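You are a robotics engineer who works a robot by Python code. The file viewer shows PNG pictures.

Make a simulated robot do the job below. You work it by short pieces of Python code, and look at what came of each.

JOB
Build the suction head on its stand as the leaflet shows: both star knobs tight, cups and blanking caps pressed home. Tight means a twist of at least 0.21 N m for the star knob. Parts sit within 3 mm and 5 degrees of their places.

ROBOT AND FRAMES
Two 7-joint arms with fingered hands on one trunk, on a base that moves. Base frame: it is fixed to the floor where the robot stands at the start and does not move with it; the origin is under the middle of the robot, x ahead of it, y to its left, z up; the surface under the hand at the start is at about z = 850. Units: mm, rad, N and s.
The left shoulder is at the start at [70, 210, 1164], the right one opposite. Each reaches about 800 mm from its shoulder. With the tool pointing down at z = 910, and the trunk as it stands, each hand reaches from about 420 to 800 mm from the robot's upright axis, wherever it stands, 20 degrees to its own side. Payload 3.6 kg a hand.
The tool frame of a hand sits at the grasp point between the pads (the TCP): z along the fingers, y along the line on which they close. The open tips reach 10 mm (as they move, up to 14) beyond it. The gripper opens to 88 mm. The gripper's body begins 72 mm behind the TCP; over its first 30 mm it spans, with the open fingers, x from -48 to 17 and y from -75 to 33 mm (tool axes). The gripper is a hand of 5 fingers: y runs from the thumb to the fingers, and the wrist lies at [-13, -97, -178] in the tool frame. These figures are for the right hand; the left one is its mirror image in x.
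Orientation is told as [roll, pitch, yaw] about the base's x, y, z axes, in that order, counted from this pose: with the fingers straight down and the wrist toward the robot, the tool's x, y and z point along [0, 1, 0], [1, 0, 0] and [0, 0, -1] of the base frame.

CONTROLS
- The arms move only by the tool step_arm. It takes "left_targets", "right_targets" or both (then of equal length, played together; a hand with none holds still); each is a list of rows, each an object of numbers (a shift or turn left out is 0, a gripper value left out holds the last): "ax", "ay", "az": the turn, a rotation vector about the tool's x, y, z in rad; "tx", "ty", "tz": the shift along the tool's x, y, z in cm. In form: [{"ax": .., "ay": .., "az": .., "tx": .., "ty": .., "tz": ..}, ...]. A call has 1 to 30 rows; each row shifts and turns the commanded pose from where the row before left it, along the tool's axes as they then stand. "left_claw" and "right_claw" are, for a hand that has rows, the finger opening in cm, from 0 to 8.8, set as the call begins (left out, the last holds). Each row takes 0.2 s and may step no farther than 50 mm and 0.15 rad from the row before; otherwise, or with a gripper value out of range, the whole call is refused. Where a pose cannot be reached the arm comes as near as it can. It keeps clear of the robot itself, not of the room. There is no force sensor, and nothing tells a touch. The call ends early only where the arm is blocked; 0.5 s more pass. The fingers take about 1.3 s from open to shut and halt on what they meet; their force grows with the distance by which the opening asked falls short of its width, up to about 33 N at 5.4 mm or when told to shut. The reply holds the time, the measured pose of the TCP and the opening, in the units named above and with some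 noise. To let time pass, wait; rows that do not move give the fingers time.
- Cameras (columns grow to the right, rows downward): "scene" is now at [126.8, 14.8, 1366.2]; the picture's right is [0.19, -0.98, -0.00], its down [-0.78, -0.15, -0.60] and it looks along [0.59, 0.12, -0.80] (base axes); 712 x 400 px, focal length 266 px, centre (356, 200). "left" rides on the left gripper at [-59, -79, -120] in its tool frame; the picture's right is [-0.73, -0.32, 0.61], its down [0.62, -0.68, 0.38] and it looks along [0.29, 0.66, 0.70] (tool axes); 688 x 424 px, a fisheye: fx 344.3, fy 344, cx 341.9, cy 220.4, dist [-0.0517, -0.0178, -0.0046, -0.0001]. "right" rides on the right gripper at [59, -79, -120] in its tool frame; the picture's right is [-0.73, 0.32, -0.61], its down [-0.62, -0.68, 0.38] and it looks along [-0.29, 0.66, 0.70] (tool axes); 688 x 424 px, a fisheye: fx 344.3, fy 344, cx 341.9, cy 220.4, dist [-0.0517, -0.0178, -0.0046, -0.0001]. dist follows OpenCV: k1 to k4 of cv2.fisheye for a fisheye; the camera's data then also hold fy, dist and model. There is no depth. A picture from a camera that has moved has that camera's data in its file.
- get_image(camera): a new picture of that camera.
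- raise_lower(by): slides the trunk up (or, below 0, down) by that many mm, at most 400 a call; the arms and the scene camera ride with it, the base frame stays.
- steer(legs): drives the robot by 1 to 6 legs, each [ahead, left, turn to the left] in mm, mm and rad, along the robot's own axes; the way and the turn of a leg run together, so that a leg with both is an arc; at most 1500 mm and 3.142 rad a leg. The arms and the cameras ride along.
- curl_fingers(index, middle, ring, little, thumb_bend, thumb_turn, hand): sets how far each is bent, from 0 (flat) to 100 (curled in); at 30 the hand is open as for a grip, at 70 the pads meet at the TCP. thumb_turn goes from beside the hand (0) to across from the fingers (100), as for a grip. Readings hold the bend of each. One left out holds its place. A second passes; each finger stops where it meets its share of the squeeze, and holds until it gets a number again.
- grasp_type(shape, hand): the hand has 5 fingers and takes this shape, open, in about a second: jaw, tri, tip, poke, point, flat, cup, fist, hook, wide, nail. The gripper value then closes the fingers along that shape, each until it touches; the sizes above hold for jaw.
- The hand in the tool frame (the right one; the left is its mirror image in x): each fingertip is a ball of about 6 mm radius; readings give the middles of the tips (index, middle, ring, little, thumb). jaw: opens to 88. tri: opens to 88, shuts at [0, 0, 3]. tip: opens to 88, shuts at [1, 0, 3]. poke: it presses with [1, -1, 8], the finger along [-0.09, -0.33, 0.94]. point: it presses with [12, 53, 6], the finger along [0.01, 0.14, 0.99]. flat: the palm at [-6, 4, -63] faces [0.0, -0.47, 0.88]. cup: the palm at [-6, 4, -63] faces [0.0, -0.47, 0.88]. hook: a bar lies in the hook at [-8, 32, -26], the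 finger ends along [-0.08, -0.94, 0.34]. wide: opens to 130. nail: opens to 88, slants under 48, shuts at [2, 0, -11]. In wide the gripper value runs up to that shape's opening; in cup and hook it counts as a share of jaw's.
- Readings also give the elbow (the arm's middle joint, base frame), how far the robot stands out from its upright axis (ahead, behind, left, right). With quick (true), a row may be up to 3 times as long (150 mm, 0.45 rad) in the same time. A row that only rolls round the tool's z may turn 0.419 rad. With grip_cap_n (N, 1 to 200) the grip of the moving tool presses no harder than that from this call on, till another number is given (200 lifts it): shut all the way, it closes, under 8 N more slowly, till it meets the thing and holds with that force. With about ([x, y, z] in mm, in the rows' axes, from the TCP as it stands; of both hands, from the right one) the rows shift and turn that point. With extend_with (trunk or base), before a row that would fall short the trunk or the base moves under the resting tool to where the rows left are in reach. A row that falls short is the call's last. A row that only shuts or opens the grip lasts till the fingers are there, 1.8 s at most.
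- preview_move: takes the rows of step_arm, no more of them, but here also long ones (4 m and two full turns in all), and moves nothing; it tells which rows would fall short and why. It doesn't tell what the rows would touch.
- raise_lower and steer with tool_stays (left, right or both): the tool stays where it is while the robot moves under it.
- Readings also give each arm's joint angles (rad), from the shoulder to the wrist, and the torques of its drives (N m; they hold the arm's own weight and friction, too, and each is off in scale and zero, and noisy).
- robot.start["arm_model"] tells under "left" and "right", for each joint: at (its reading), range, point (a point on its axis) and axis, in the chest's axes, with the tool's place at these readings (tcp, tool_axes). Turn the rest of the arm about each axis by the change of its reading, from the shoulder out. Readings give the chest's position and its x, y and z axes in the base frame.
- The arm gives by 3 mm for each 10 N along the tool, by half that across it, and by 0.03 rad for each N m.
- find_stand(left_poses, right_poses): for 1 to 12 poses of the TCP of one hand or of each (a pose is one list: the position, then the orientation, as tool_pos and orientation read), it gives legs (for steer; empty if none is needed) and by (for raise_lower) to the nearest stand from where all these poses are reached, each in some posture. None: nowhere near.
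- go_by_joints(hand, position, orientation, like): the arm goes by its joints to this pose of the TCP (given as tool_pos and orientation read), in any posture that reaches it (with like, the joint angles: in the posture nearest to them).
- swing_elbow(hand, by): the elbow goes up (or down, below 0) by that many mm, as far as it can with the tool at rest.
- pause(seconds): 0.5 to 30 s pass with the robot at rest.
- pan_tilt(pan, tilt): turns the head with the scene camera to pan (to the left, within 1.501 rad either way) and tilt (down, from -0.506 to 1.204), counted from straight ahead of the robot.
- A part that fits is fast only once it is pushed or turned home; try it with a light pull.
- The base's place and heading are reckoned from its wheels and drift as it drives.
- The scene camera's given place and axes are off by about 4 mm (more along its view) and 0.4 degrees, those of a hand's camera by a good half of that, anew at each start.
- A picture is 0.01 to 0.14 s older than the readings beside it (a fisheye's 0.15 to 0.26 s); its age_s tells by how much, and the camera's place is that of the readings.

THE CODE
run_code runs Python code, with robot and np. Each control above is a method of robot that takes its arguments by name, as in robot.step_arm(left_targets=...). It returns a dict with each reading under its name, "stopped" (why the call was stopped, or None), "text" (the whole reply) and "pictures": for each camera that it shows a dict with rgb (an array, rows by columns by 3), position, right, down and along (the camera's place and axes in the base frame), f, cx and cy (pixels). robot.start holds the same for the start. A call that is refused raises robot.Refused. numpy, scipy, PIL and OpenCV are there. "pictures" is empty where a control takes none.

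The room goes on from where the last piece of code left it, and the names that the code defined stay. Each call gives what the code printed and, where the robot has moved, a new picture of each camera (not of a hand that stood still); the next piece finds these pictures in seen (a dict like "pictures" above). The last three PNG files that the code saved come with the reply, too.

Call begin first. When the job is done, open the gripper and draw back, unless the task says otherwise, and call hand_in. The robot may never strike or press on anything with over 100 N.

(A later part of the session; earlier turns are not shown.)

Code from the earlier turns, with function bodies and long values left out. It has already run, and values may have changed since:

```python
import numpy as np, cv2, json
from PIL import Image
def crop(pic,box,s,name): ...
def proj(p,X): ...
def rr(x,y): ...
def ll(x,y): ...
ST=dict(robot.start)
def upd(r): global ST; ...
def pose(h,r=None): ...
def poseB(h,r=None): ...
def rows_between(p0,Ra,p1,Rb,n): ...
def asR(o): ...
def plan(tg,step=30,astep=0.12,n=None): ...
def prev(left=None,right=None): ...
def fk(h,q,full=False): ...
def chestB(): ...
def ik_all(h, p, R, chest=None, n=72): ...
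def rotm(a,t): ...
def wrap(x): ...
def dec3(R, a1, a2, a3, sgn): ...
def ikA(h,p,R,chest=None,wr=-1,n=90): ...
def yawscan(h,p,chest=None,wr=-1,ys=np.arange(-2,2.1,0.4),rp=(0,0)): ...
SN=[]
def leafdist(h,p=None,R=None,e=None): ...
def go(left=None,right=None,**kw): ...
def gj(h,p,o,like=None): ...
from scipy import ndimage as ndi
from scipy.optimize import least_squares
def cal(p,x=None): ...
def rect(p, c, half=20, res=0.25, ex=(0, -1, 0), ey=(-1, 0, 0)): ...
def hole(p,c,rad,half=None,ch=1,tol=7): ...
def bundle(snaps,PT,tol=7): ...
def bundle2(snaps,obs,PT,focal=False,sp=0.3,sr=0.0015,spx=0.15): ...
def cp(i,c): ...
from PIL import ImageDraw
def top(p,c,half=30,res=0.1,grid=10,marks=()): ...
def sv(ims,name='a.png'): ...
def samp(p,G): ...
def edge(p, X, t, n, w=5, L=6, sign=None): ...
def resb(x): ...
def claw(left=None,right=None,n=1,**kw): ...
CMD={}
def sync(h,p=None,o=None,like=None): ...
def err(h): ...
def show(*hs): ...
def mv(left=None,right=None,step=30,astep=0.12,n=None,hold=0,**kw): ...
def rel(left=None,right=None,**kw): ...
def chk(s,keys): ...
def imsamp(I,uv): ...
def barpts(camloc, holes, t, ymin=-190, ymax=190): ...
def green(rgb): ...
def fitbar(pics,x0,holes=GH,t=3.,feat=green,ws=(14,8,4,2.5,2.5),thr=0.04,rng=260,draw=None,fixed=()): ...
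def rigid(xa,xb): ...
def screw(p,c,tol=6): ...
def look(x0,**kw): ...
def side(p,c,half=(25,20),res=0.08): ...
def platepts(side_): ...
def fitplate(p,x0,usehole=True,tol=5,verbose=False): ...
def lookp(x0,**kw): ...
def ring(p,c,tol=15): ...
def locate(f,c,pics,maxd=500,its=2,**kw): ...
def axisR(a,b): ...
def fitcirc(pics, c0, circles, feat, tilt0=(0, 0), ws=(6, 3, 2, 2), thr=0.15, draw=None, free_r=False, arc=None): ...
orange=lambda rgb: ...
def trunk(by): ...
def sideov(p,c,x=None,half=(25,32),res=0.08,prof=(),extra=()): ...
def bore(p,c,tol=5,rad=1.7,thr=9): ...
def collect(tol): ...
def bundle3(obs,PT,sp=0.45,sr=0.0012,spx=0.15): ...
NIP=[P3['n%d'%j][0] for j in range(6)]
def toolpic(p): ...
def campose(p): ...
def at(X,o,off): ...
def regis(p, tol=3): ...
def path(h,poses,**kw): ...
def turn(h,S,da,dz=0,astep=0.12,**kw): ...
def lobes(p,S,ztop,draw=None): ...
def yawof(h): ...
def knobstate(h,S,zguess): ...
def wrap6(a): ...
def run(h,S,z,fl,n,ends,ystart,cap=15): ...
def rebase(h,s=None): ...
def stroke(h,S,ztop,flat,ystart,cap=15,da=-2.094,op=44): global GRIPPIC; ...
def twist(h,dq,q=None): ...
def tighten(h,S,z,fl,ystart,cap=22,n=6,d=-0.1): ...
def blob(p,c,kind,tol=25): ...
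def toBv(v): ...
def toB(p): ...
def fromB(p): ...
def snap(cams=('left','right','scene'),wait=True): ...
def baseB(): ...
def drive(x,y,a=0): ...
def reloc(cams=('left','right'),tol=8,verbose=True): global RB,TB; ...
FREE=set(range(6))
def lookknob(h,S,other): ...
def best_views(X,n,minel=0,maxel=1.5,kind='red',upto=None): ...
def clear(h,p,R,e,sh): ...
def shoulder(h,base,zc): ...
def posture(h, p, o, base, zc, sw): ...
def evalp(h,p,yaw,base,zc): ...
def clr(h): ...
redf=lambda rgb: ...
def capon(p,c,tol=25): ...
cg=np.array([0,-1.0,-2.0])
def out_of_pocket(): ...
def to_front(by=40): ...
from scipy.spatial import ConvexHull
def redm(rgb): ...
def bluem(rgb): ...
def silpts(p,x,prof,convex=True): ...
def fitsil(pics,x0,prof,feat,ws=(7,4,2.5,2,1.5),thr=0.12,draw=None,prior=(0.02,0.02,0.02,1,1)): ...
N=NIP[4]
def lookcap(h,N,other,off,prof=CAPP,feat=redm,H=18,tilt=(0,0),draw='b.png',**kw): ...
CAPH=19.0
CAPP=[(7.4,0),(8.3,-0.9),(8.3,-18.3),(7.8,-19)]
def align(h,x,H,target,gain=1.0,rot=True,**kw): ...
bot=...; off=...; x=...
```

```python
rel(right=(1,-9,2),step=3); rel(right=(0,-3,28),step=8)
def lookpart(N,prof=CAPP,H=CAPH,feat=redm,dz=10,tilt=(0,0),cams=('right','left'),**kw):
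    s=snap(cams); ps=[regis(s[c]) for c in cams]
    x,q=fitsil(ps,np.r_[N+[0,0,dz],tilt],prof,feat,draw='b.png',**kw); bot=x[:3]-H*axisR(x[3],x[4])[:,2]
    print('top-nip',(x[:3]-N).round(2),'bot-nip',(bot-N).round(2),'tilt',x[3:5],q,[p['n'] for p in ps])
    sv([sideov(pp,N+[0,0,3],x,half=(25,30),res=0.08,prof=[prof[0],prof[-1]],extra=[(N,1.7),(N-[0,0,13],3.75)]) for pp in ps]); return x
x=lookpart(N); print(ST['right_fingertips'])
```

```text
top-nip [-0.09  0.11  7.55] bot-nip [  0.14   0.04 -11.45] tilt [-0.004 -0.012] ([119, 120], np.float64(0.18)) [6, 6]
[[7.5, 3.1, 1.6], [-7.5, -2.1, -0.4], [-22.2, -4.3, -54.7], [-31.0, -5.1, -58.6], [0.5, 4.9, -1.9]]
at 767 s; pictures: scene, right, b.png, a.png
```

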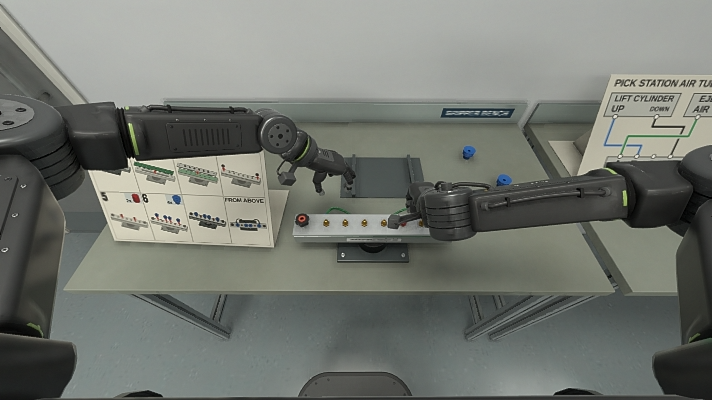

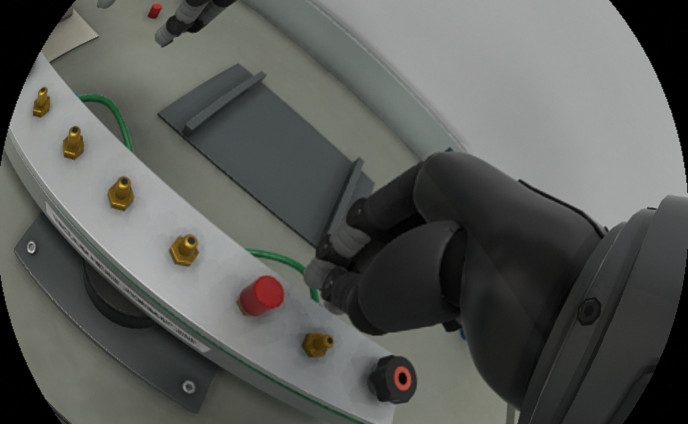

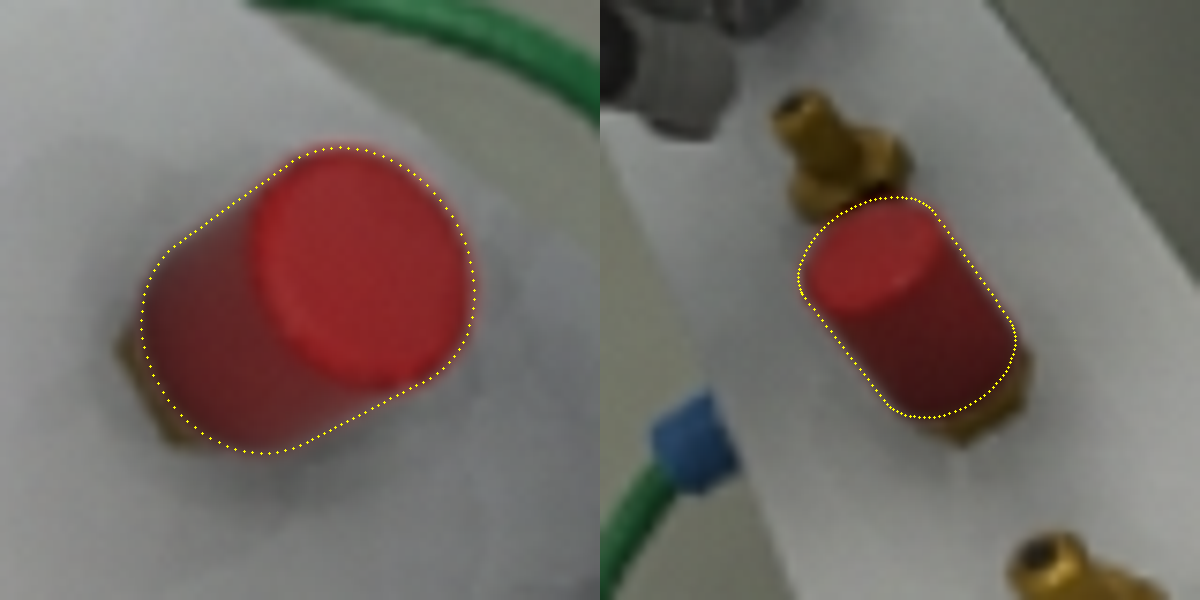

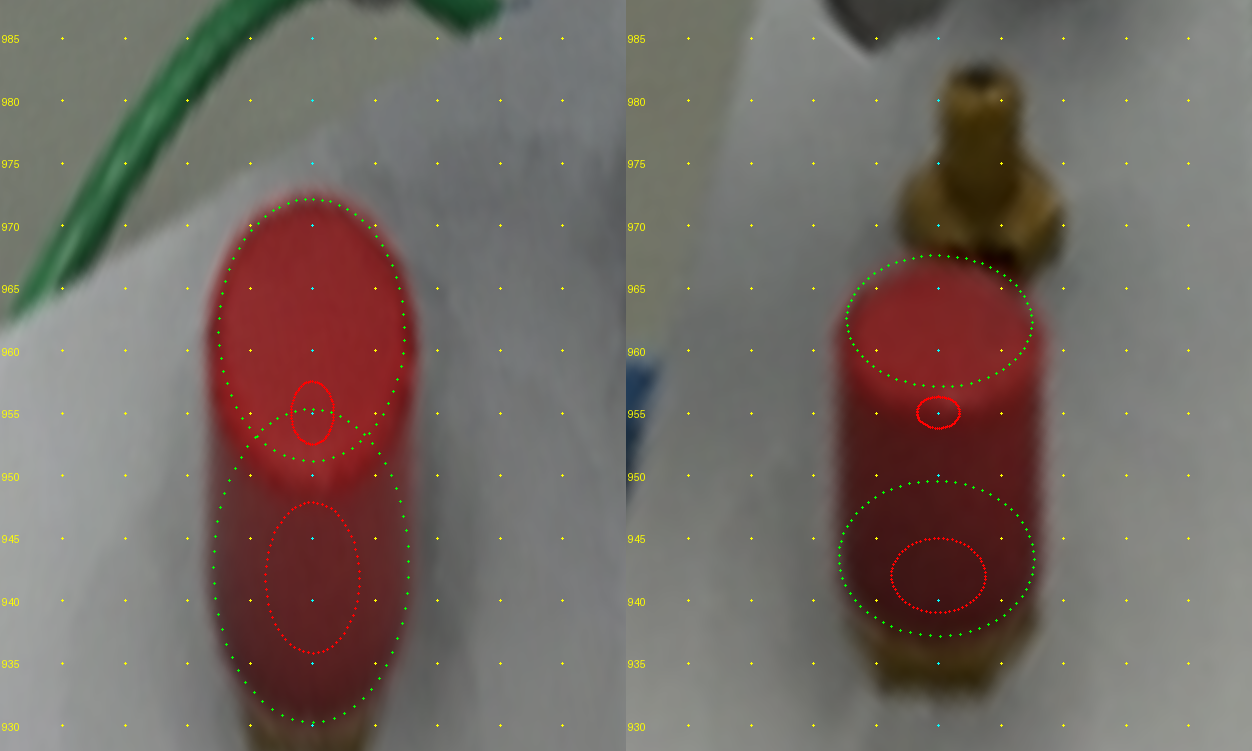

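```python
rebase('right'); mv(right=(N+[0,0,55],[0,0.1,0.1]),step=12)
upd(robot.grasp_type(shape='poke',hand='right')); print(ST['right_fingertips'],ST['right_bend'])
def press(h,X,depth=(2,4,6,8),o=[0,0.1,0.1],fb=None):
    R=asR(o); tip=np.array(ST[h+'_fingertips'][0])
    mv(**{h:(np.array(X)+[0,0,6+8]-R@tip,R)},step=10); rebase(h); tip=np.array(ST[h+'_fingertips'][0])
    mv(**{h:(np.array(X)+[0,0,6+2]-R@tip,R)},step=3); t0=np.array(ST[h+'_joint torques'])
    for d in depth:
        mv(**{h:(np.array(X)+[0,0,6-d]-R@tip,R)},step=1.5,hold=1); P,Rm=poseB(h)
        print(' d',d,'err',err(h)[0].round(1),'tip-X',(P+Rm@ST[h+'_fingertips'][0]-X-[0,0,6]).round(1),'F',twist(h,np.array(ST[h+'_joint torques'])-t0)[0][:3].round(0))
        if fb: fb()
    mv(**{h:(np.array(X)+[0,0,6+30]-R@tip,R)},step=8)
press('right',x[:3])
x=lookpart(N,dz=7)
```

```text
[[3.3, -4.2, 0.3], [-6.7, -2.2, -37.9], [-20.6, -6.1, -42.8], [-32.6, -7.0, -46.9], [12.8, 3.6, -30.0]] [72.0, 91.0, 92.0, 92.0, 100.0, 87.0]
 d 2 err [-0.9 -1.   1. ] tip-X [-1.7 -1.7  0.1] F [ 1.  1. -6.]
 d 4 err [-1.7 -0.7  3. ] tip-X [-1.9 -1.6 -1.8] F [  1.   1. -14.]
 d 6 err [-0.6 -0.8  6. ] tip-X [-0.8 -1.8 -0.8] F [  2.   2. -18.]
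 d 8 err [1.1 0.5 6.8] tip-X [ 0.7 -0.2  0.3] F [  0.   2. -20.]
top-nip [-0.02  0.08  7.64] bot-nip [ -0.12   0.02 -11.36] tilt [-0.003  0.005] ([107, 121], np.float64(0.21)) [7, 5]
at 780 s; pictures: scene, right, b.png, a.png
```

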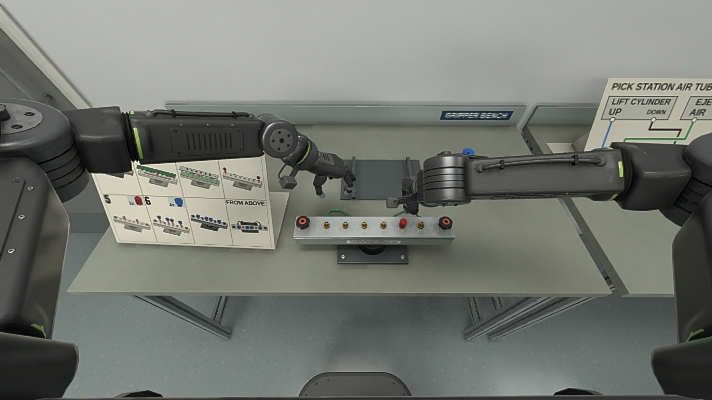

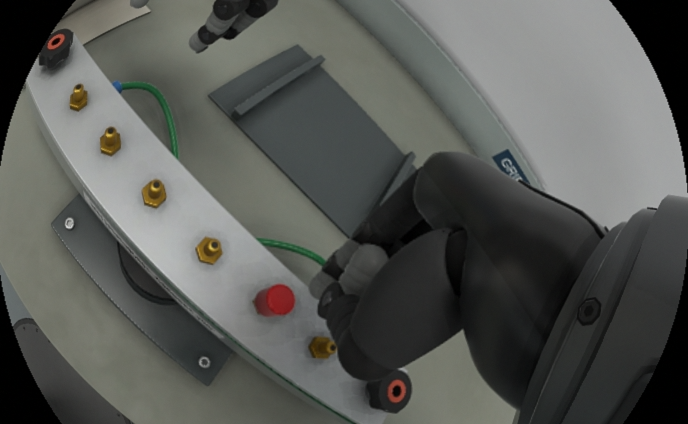

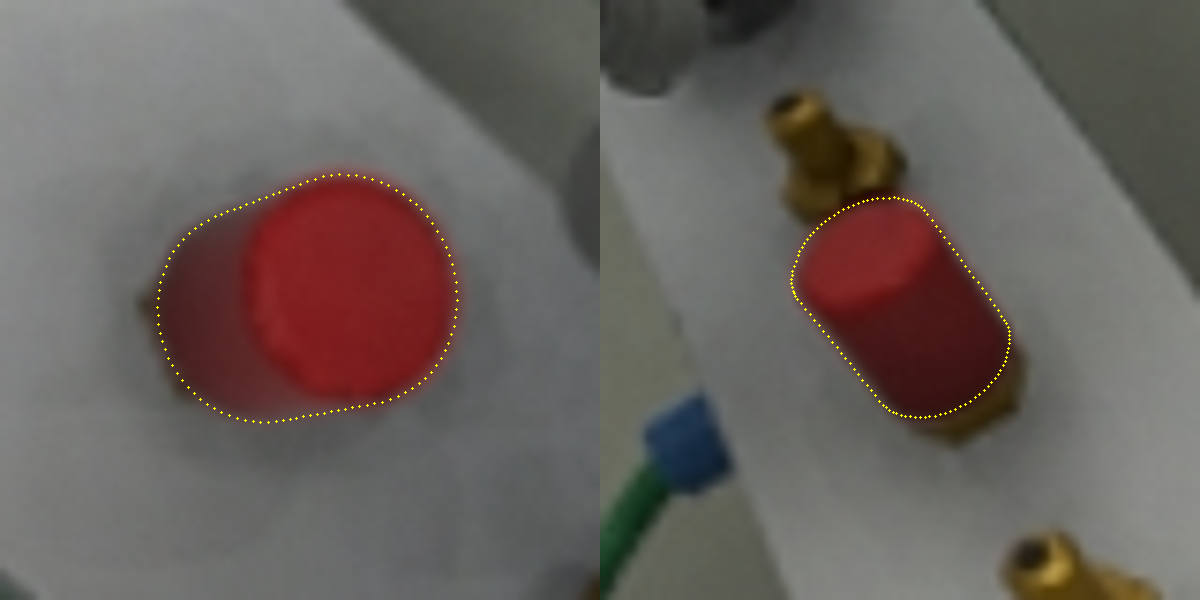

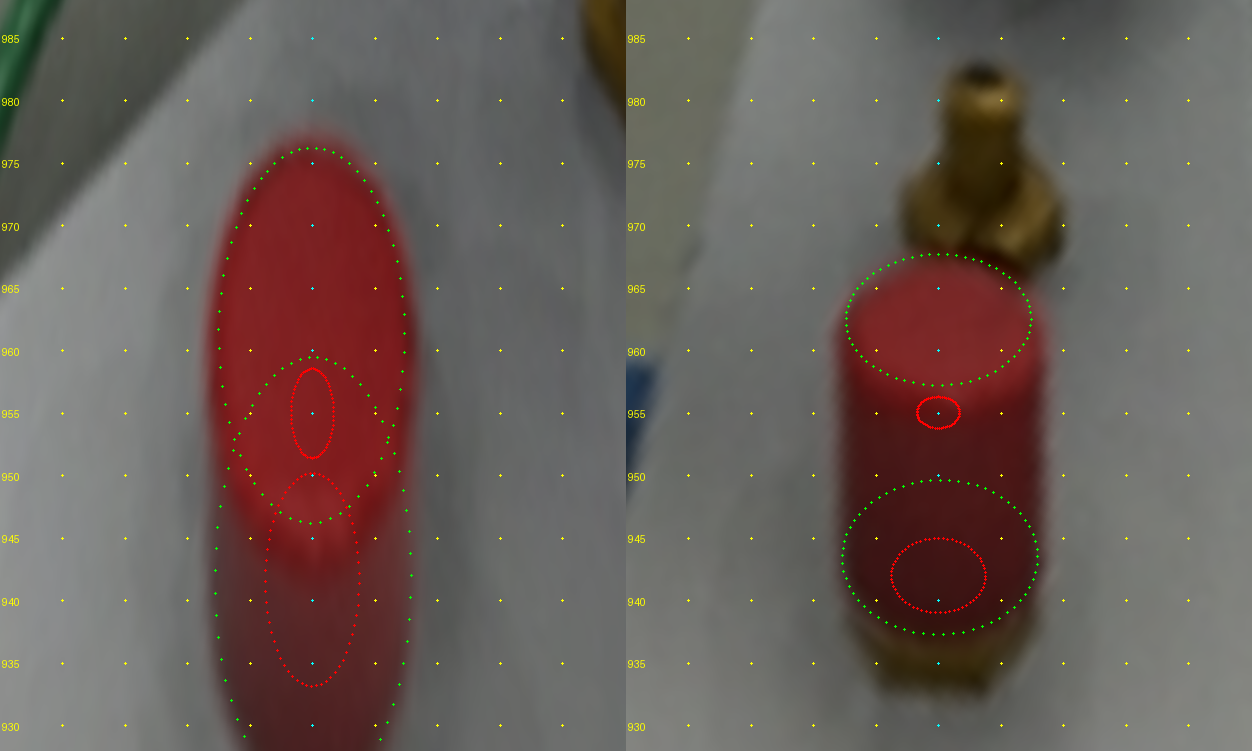

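```python
FREE.discard(4)
s=SN[-1]; pl=regis(s['left']); pr=regis(s['right'])
def hexov(p,N,z):
    im=Image.fromarray(top(p,np.r_[N[:2],z],12,0.06,grid=0)); d=ImageDraw.Draw(im)
    P=[(200-6.93*np.sin(a)/0.06,200-6.93*np.cos(a)/0.06) for a in np.arange(7)*np.pi/3]; d.line(P,fill='cyan'); d.ellipse([200-62,200-62,262,262],outline='red'); d.text((5,5),str(z),fill='yellow'); return np.array(im)
sv([[hexov(pl,NIP[3],z) for z in(942,943,944)],[hexov(pr,NIP[1],z) for z in(942,943,944)]])
print(ikA('left',(345,30,965),[0,-0.6,-0.3]),ikA('left',(345,60,985),[0,-0.5,-0.6]))
```

```text
(np.float64(0.3327741736227039), array([-0.336, -0.026, -0.591,  2.18 , -0.484, -0.68 ,  0.266]), array([-73.567, 231.042, 988.756])) (np.float64(0.20716148580968285), array([-0.314, -0.187, -0.262,  2.306,  0.298, -1.022, -0.572]), array([-61.075, 190.992, 991.821]))
at 780 s; pictures: a.png
```

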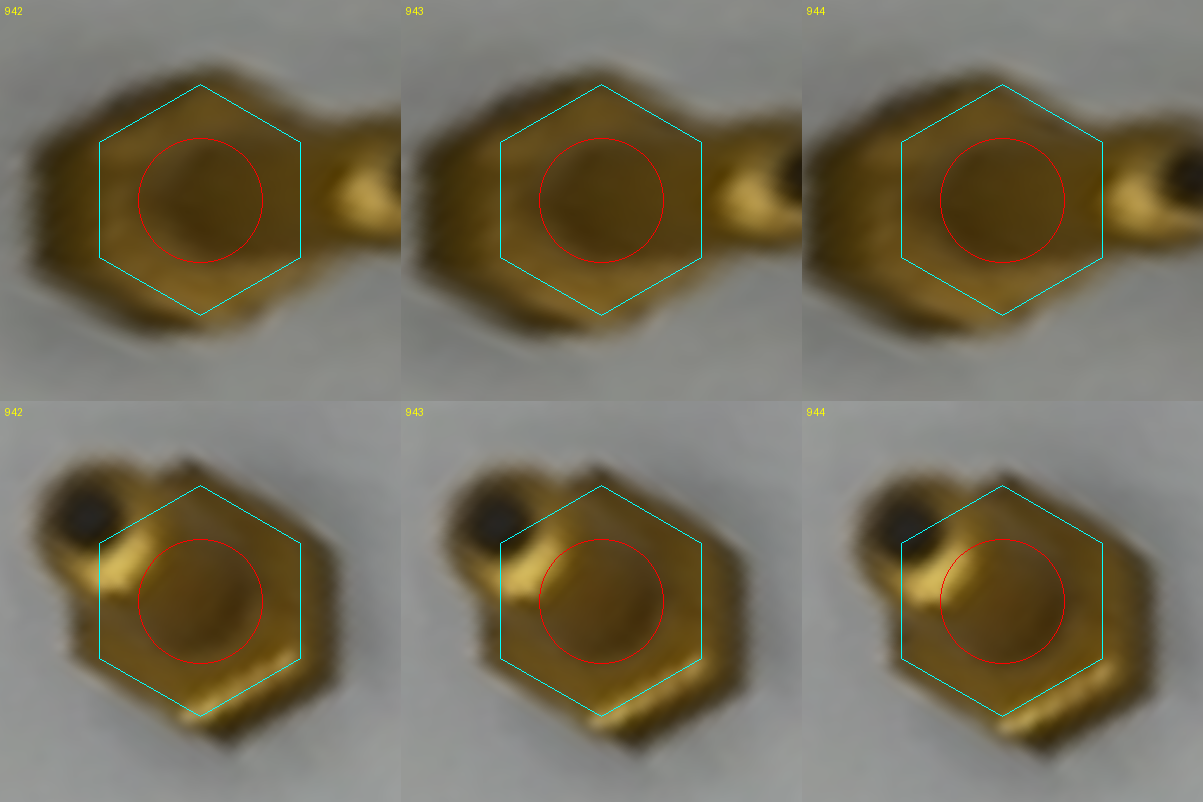

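```python
rel(right=(0,0,20)); upd(robot.grasp_type(shape='tri',hand='right')); claw(right=32)
rebase('right'); T=N+[0,0,7.6]
mv(right=at(T+[0,0,15],[0,0,0.1],np.array([0,-0.5,-4.])),step=10); rebase('right')
mv(right=at(T,[0,0,0.1],np.array([0,-0.5,-4.])),step=5); claw(right=0,grip_cap_n=3); upd(robot.pause(seconds=1)); print(ST['right_width'],ST['right_fingertips']); t0=np.array(ST['right_joint torques'])
x=lookpart(N,dz=7.6)
for i in range(2):
    rel(right=(0,0,1.5)); x=lookpart(N,dz=7.6); print(err('right')[0].round(1),twist('right',np.array(ST['right_joint torques'])-t0)[0][:3].round(1))
claw(right=32); x=lookpart(N,dz=7.6)
```

```text
10.1 [[7.4, 8.8, 3.7], [-7.2, 11.1, 2.7], [-20.8, -6.4, -50.3], [-29.9, -5.4, -55.0], [-0.1, -13.8, 2.2]]
top-nip [-0.03  0.21  7.41] bot-nip [  0.42  -0.13 -11.58] tilt [-0.018 -0.023] ([71, 89], np.float64(0.16)) [6, 5]
top-nip [-0.06  0.22  7.49] bot-nip [  0.38  -0.14 -11.5 ] tilt [-0.019 -0.023] ([73, 80], np.float64(0.17)) [6, 5]
[ 0.5  1.6 -1.3] [0.5 0.2 0.3]
top-nip [0.25 0.08 7.32] bot-nip [  0.28  -0.1  -11.68] tilt [-0.01  -0.002] ([76, 85], np.float64(0.15)) [6, 5]
[ 0.6  1.2 -1.6] [ 1.6 -0.1  2.7]
top-nip [-0.07  0.27  7.62] bot-nip [  0.22  -0.08 -11.37] tilt [-0.018 -0.015] ([106, 119], np.float64(0.15)) [6, 5]
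at 794 s; pictures: scene, right, b.png, a.png
```

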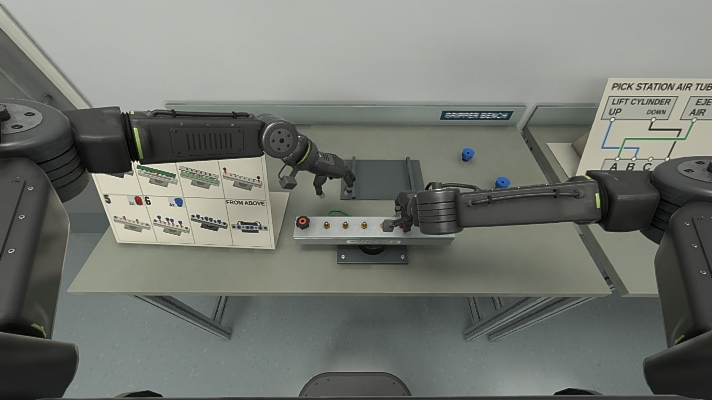

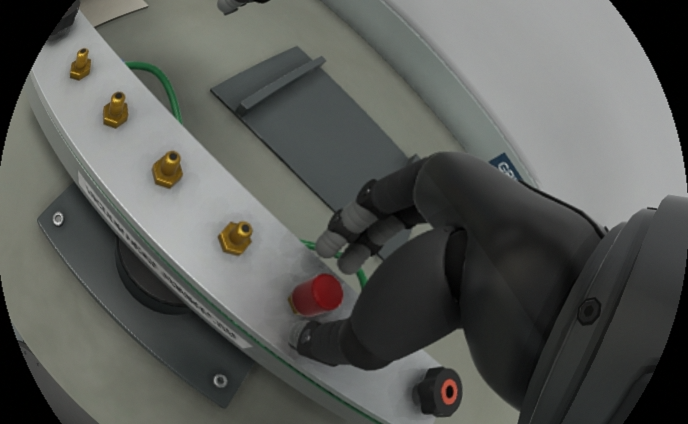

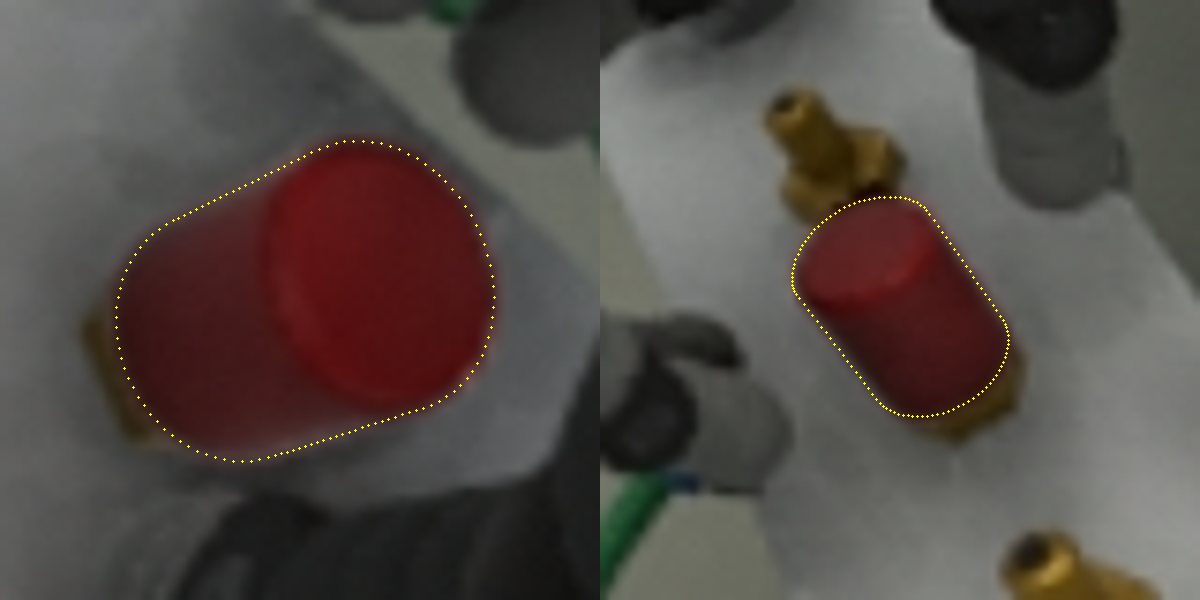

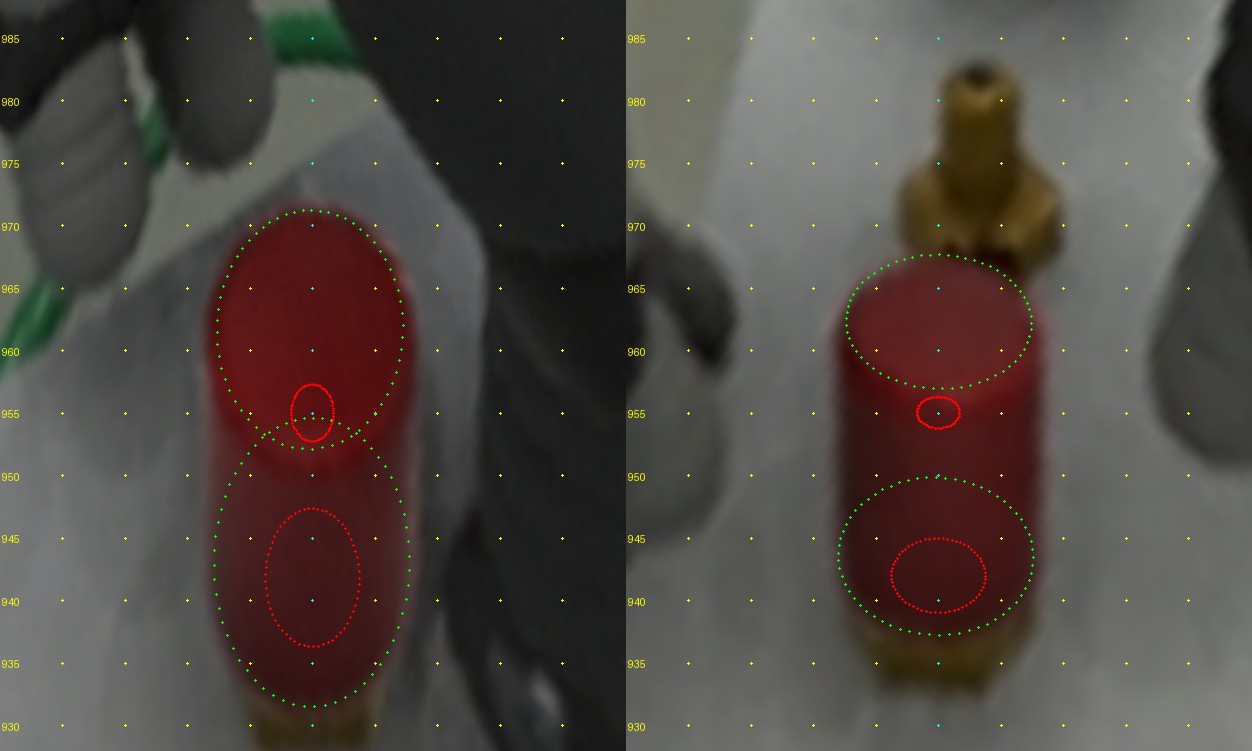

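```python
def to_pocket():
    b=baseB()
    mv(left=((400,b[1]+150,1130),[0,0,-0.4]),right=((420,b[1]-170,1130),[0,0,0.3]),step=30)
    mv(left=((400,b[1]+200,1260),[0,0,-0.3]),right=((420,b[1]-200,1260),[0,0,0.5]),step=30)
    drive(-60,150,0.9); drive(115,150,0.9); upd(robot.pan_tilt(pan=-0.6,tilt=0.9)); print(clr('left'),clr('right'),toB(ST['chest position']))
def via(pts,**kw):
    for P_,y in pts:
        mv(right=(P_,[0,0,y]),step=25,**kw); print(np.round(P_),clr('right'),np.round(ST['right_joint angles'],2))
        if min(clr('right'))<20: raise RuntimeError('close')
rel(right=(0,0,50),step=12); rebase('right')
to_pocket()
via([((690,350,1230),1.6),((700,290,1100),1.7),((690,255,950),1.75)])
```

```text
base [-62.082 149.887   0.892]
base [121.793 145.057   0.892]
(np.float64(289.0), np.float64(599.0)) (np.float64(127.0), np.float64(226.0)) [ 123.186  147.394 1278.7  ]
[ 690  350 1230] (np.float64(167.0), np.float64(157.0)) [ 1.82  1.25 -1.47  1.71  1.84 -1.26 -0.22]
[ 700  290 1100] (np.float64(134.0), np.float64(139.0)) [ 1.54  1.47 -1.54  1.82  1.89 -1.01 -0.55]
[690 255 950] (np.float64(104.0), np.float64(148.0)) [ 1.26  1.46 -1.73  1.76  1.99 -0.61 -0.89]
at 816 s; pictures: scene, right, left
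```

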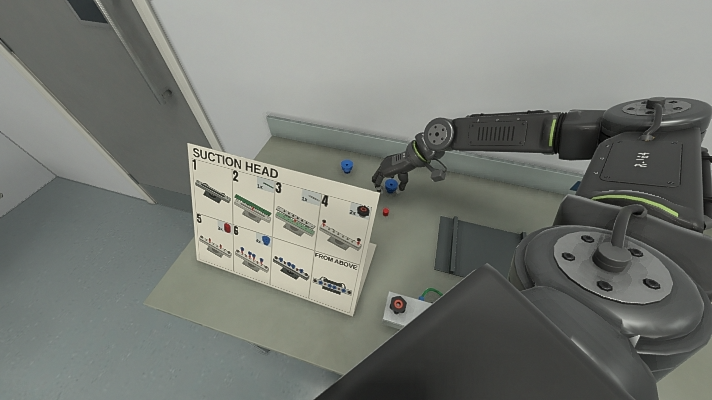

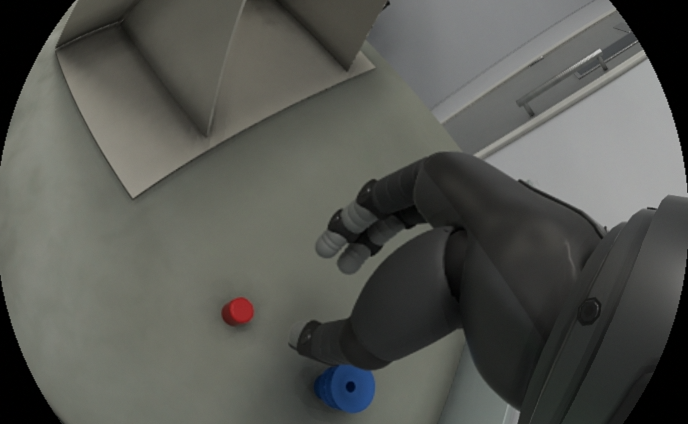

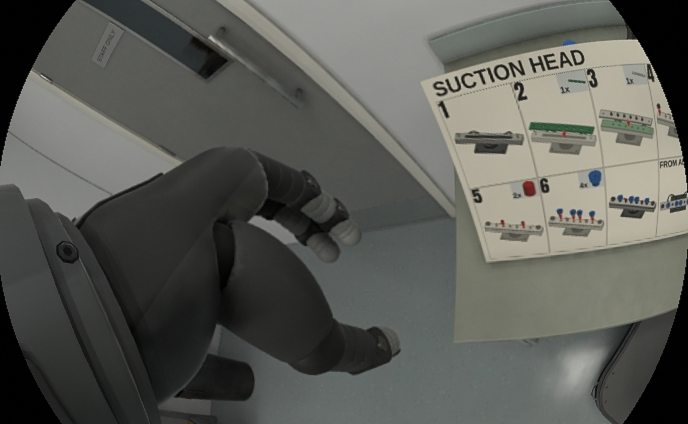

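```python
def pickcap(C,yaw):
    s=snap(('right',)); rebase('right',s); x,q=capon(cal(s['right']),C); print(x,q); C=x[:3]
    cg=np.array([0,-1.0,-3.0])
    mv(right=at(C+[0,0,30],[0,0,yaw],cg),step=15,right_claw=3.4); print(clr('right'))
    s=snap(('right',)); rebase('right',s); x,q=capon(cal(s['right']),C); print(x,q); C=x[:3]
    mv(right=at(C,[0,0,yaw],cg),step=7); print(clr('right'))
    s=snap(('right',)); x,q=capon(cal(s['right']),C); P,R=campose(s['right']); o=R.T@(x[:3]-P); print(x,q,o)
    if np.linalg.norm(o-cg)>0.9: rel(right=R@(o-cg))
    claw(right=0,grip_cap_n=7); print(ST['right_width'],ST['right_fingertips'])
    rel(right=(0,0,25),step=7); print(ST['right_width'],ST['right_fingertips'])
    s=snap(('right',)); crop(s['right'],(260,200,420,380),5,'a.png')
pickcap((679,255,868.5),1.75)
```

```text
[678.783 254.712 868.5     0.028  -0.023   0.034] (66, np.float64(0.06))
(np.float64(123.0), np.float64(151.0))
[678.826 256.33  868.5     0.003  -0.028   0.041] (66, np.float64(0.05))
(np.float64(132.0), np.float64(156.0))
[679.459 254.093 868.5     0.012  -0.013   0.038] (58, np.float64(0.15)) [-1.267 -1.46  -3.811]
8.1 [[6.8, 8.4, 2.7], [-8.7, 12.0, 5.0], [-21.0, -6.6, -49.2], [-30.5, -7.4, -53.5], [1.2, -10.6, 1.9]]
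6.9 [[8.0, 7.6, 4.1], [-7.1, 12.8, 4.9], [-21.0, -5.2, -53.5], [-31.2, -5.8, -59.4], [-0.1, -11.1, 2.4]]
at 824 s; pictures: scene, right, a.png
```

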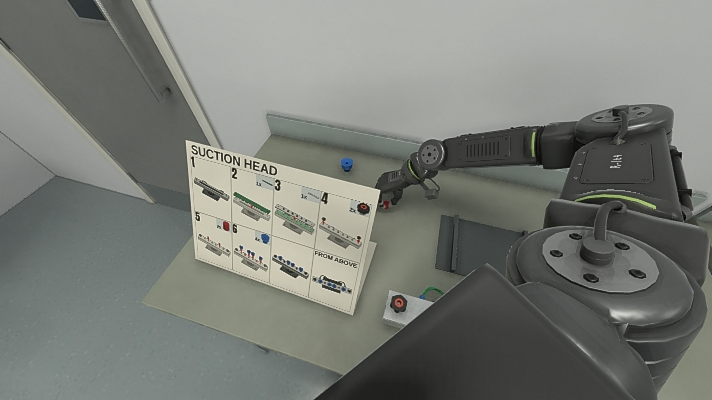

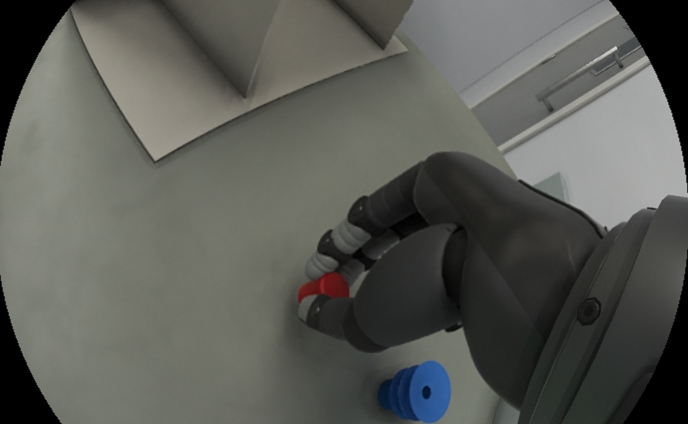

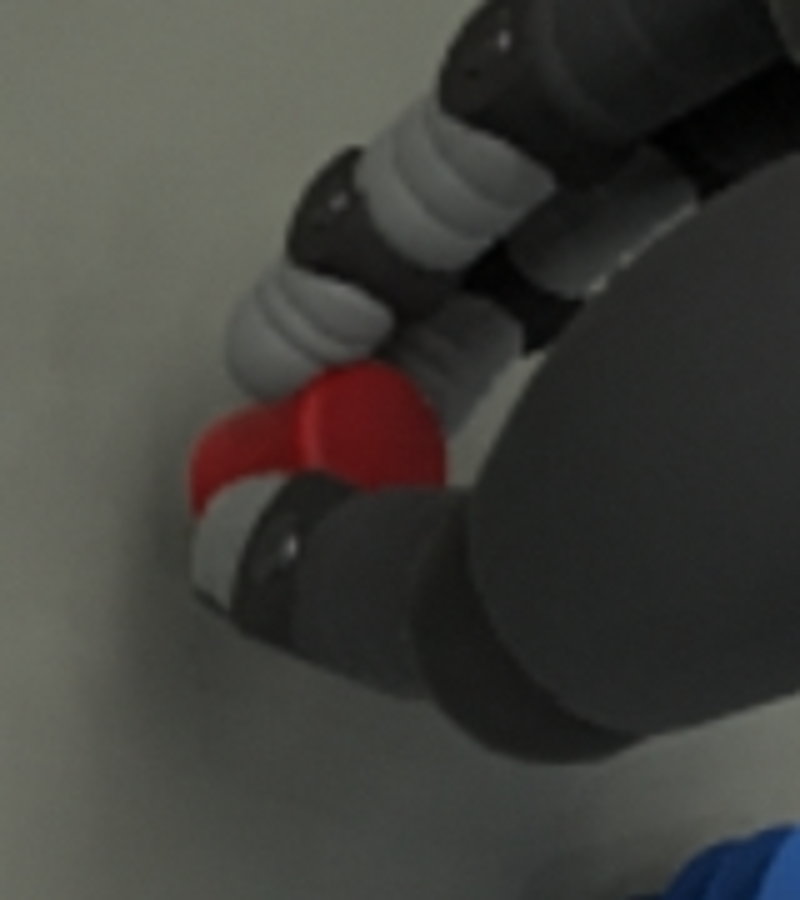

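```python
rel(right=(0,0,-24.7),step=6); claw(right=30); upd(robot.pause(seconds=0.5))
def centre(C,cg,tol=0.7,f=capon):
    for i in range(3):
        s=snap(('right',)); x,q=f(cal(s['right']),C); P,R=campose(s['right']); o=R.T@(x[:3]-P); print(x,q,o); C=x[:3]
        if np.linalg.norm((o-cg)*[1,0.7,0.6])<tol: break
        rel(right=R@(o-cg))
    return C
C=centre((680,254,868.5),np.array([0.3,-1,-3.]))
claw(right=11.3,grip_cap_n=9,n=6); print(ST['right_width'],ST['right_fingertips'])
rel(right=(0,0,20),step=7); print(ST['right_width'],ST['right_fingertips'])
upd(robot.pause(seconds=3)); print(ST['right_width'],ST['right_fingertips'])
s=snap(('right',)); crop(s['right'],(260,200,420,380),5,'a.png')
```

```text
[680.828 256.108 868.5     0.016  -0.051   0.036] (59, np.float64(0.11)) [-3.223  0.82  -1.795]
[680.754 255.425 868.5     0.001  -0.023   0.054] (58, np.float64(0.15)) [ 0.115 -0.935 -2.978]
11.4 [[6.8, 10.9, 4.3], [-6.8, 11.8, 2.6], [-20.8, -5.6, -53.2], [-31.1, -6.9, -57.0], [-0.1, -12.2, 2.4]]
12.9 [[7.0, 11.0, 2.6], [-7.5, 11.5, 1.9], [-20.9, -4.2, -54.2], [-31.6, -5.4, -58.9], [0.9, -10.9, 2.2]]
12.3 [[7.3, 9.6, 2.8], [-7.2, 11.3, 0.9], [-20.8, -4.0, -55.1], [-31.6, -5.4, -58.9], [-0.1, -12.4, 1.8]]
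at 836 s; pictures: scene, right, a.png
```

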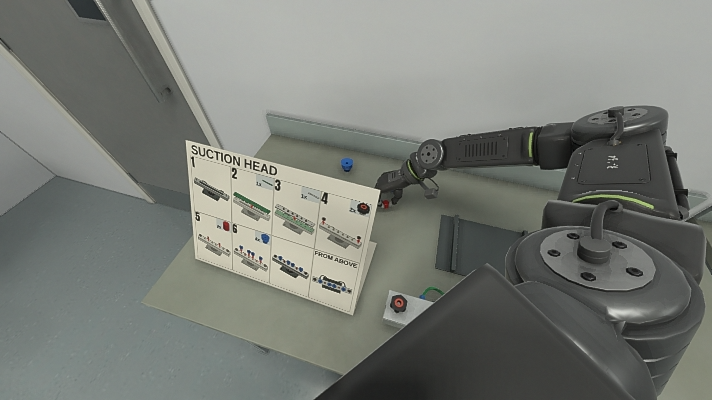

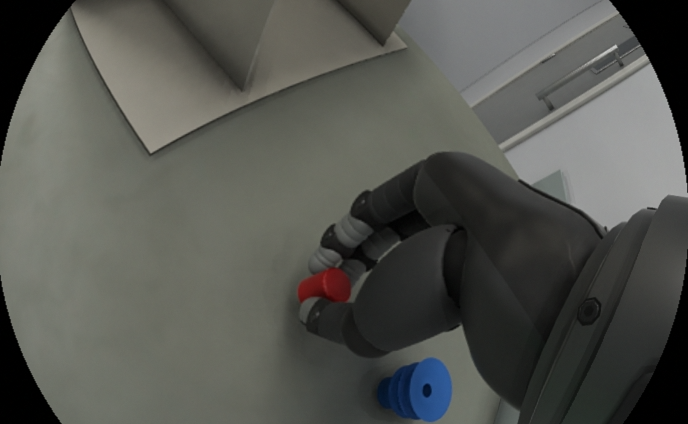

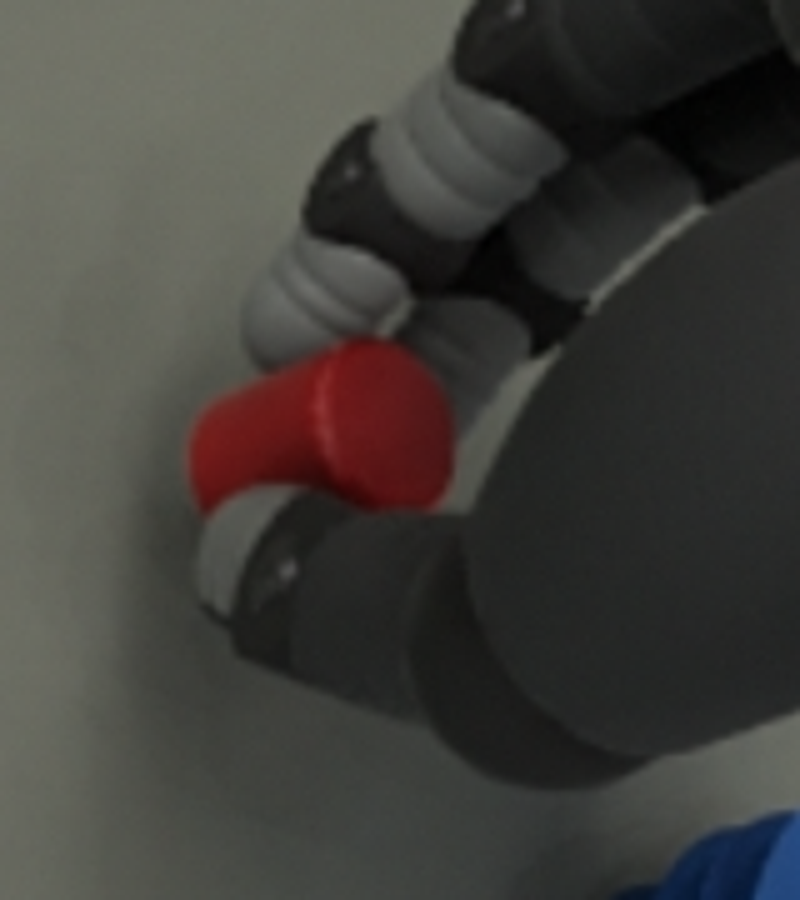

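```python
def to_front(by=40,yl=180,yr=-60):
    drive(-66,by,0.9); drive(-66,by,0); upd(robot.pan_tilt(pan=0,tilt=0.92))
    mv(left=((390,yl+20,1180),[0,0,-0.4]),right=((400,yr,1150),[0,0,0.3]),step=30)
    mv(left=((400,yl,1045),[0,0,-0.5]),right=((400,yr,1040),[0,0,0.2]),step=25); print(clr('left'))
    return reloc()
via([((700,290,1050),1.7),((690,350,1230),1.6),((590,410,1260),1.42)])
to_front(90,170,-50)
N=NIP[1]; off=np.array([0,0,-4.])
mv(right=at(N+[0,0,19+14],[0,0,0.25],off),left=((440,185,1025),[0,0,-1.0]),step=20); show(); print(clr('left'))
x,bot,off=lookcap('right',N,'left',off,prof=CAPP,H=CAPH)
```

```text
[ 700  290 1050] (np.float64(102.0), np.float64(142.0)) [ 1.36  1.47 -1.49  1.82  1.86 -0.88 -0.59]
[ 690  350 1230] (np.float64(167.0), np.float64(161.0)) [ 1.7   1.24 -1.31  1.72  1.8  -1.31 -0.2 ]
[ 590  410 1260] (np.float64(130.0), np.float64(224.0)) [ 2.    1.06 -1.54  1.93  1.66 -1.26  0.4 ]
base [-69.746  87.119   0.901]
base [-66.358  88.352  -0.01 ]
(np.float64(80.0), np.float64(457.0))
reloc [0.598 3.003 0.004] 13 max res 2.3
left [ 440.8  184.  1023.9] [-0.003  0.    -0.999] err [ 0.8 -1.  -1.1] [-2.  3.  1.] w 43.6 q [ 1.85  0.78 -2.15  1.91  1.55 -0.51  0.14] elb [ 240.  494. 1319.]
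right [401.9  74.7 981.2] [-0.    -0.002  0.245] err [ 1.4  0.7 -2.8] [ 0. -2. -5.] w 10.3 q [ 1.47  0.48 -1.83  2.04  0.67 -1.25  1.53] elb [ 283. -245. 1233.]
(np.float64(44.0), np.float64(418.0))
top-nip [ 2.2  -0.53 32.66] bot-nip [ 2.46 -0.44 13.66] tilt [ 0.005 -0.013] ([86, 99], np.float64(0.14)) 5 4 in hand [-1.6  1.3 -3.8]
at 860 s; pictures: scene, right, left, b.png, a.png
```

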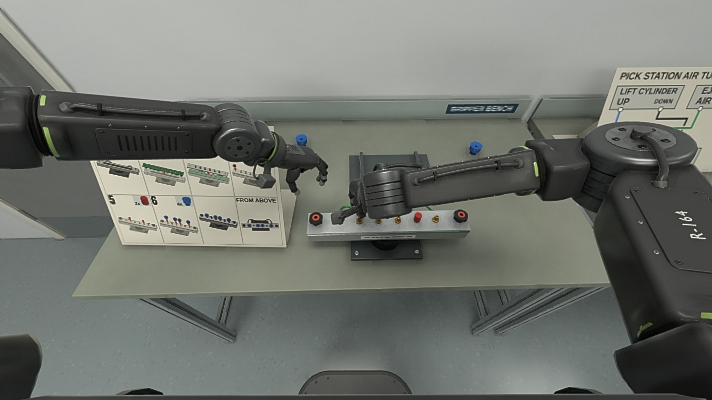

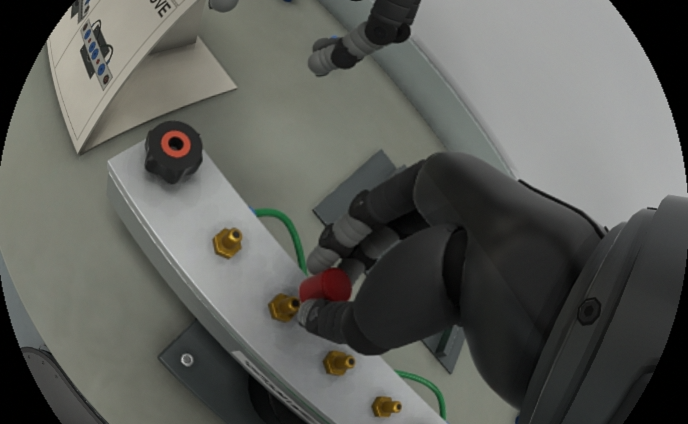

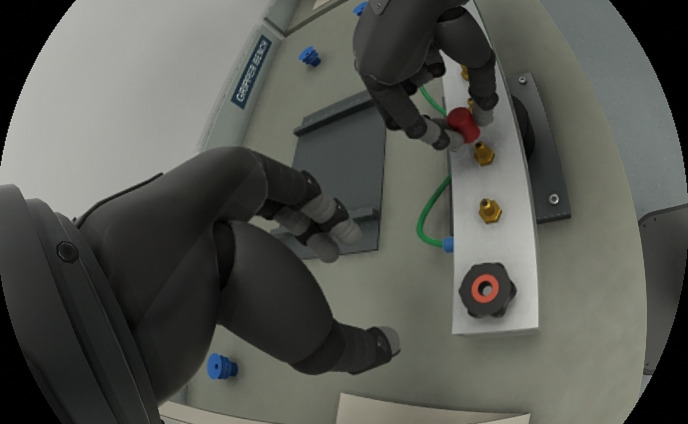

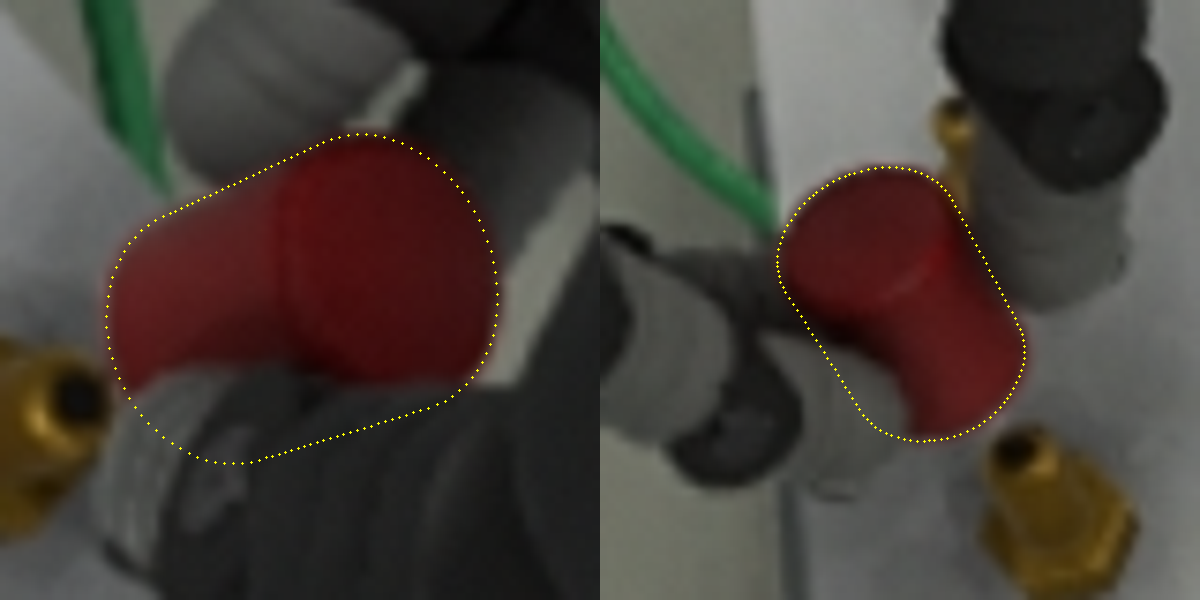

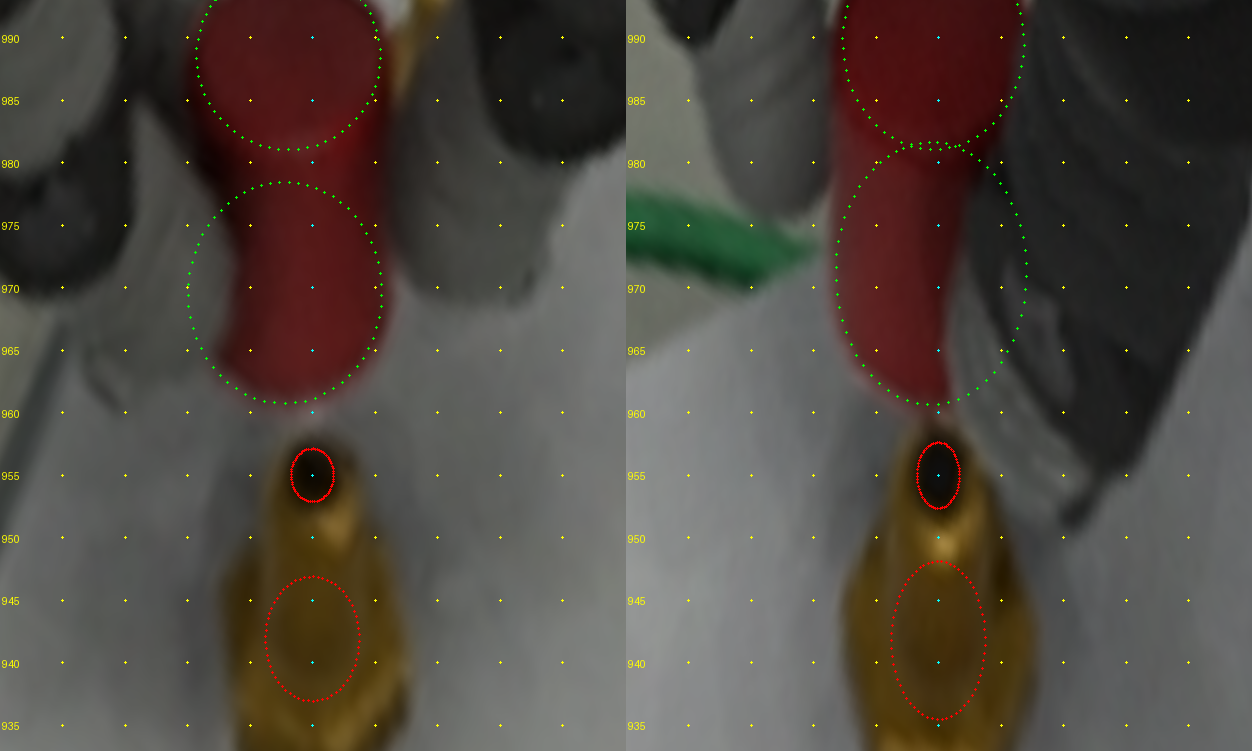

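```python
align('right',x,CAPH,N+[0,0,4],rot=False); x,bot,off=lookcap('right',N,'left',off,prof=CAPP,H=CAPH)
for i in range(2):
    if np.hypot(*(bot-N)[:2])<0.6: break
    align('right',x,CAPH,N+[0,0,2],rot=False); x,bot,off=lookcap('right',N,'left',off,prof=CAPP,H=CAPH)
rel(right=(0,0,-(bot-N)[2]-5),step=2); x,bot,off=lookcap('right',N,'left',off,prof=CAPP,H=CAPH); print(err('right')[0].round(1),ST['right_width'])
d=N-x[:3]; rel(right=(d[0]*0.7,d[1]*0.7,-3),step=1.5); x,bot,off=lookcap('right',N,'left',off,prof=CAPP,H=CAPH); print(err('right')[0].round(1),ST['right_width'])
```

```text
top-nip [-0.38 -0.98 23.96] bot-nip [-0.33 -1.01  4.96] tilt [-0.001 -0.003] ([85, 96], np.float64(0.2)) 3 4 in hand [-2.4  2.1 -5.1]
top-nip [ 0.6  -0.55 21.45] bot-nip [ 0.69 -0.43  2.45] tilt [ 0.006 -0.005] ([86, 95], np.float64(0.17)) 3 4 in hand [-0.6  0.8 -7. ]
top-nip [-0.21  0.16 20.72] bot-nip [-0.01  0.16  1.72] tilt [ 0.   -0.01] ([85, 94], np.float64(0.14)) 3 4 in hand [-1.7  2.1 -6. ]
top-nip [-0.44  0.29 14.47] bot-nip [ 0.09 -0.49 -4.5 ] tilt [-0.041 -0.028] ([82, 89], np.float64(0.2)) 3 4 in hand [-1.1  1.8 -6.6]
[-0.1 -1.3 -1.7] 9.8
top-nip [ 0.94 -1.94 11.5 ] bot-nip [ 0.19 -0.23 -7.41] tilt [0.09  0.039] ([89, 97], np.float64(0.15)) 3 4 in hand [-2.   2.6 -5.5]
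[ 1.2 -2.  -0.8] 9.8
at 866 s; pictures: scene, right, b.png, a.png
```

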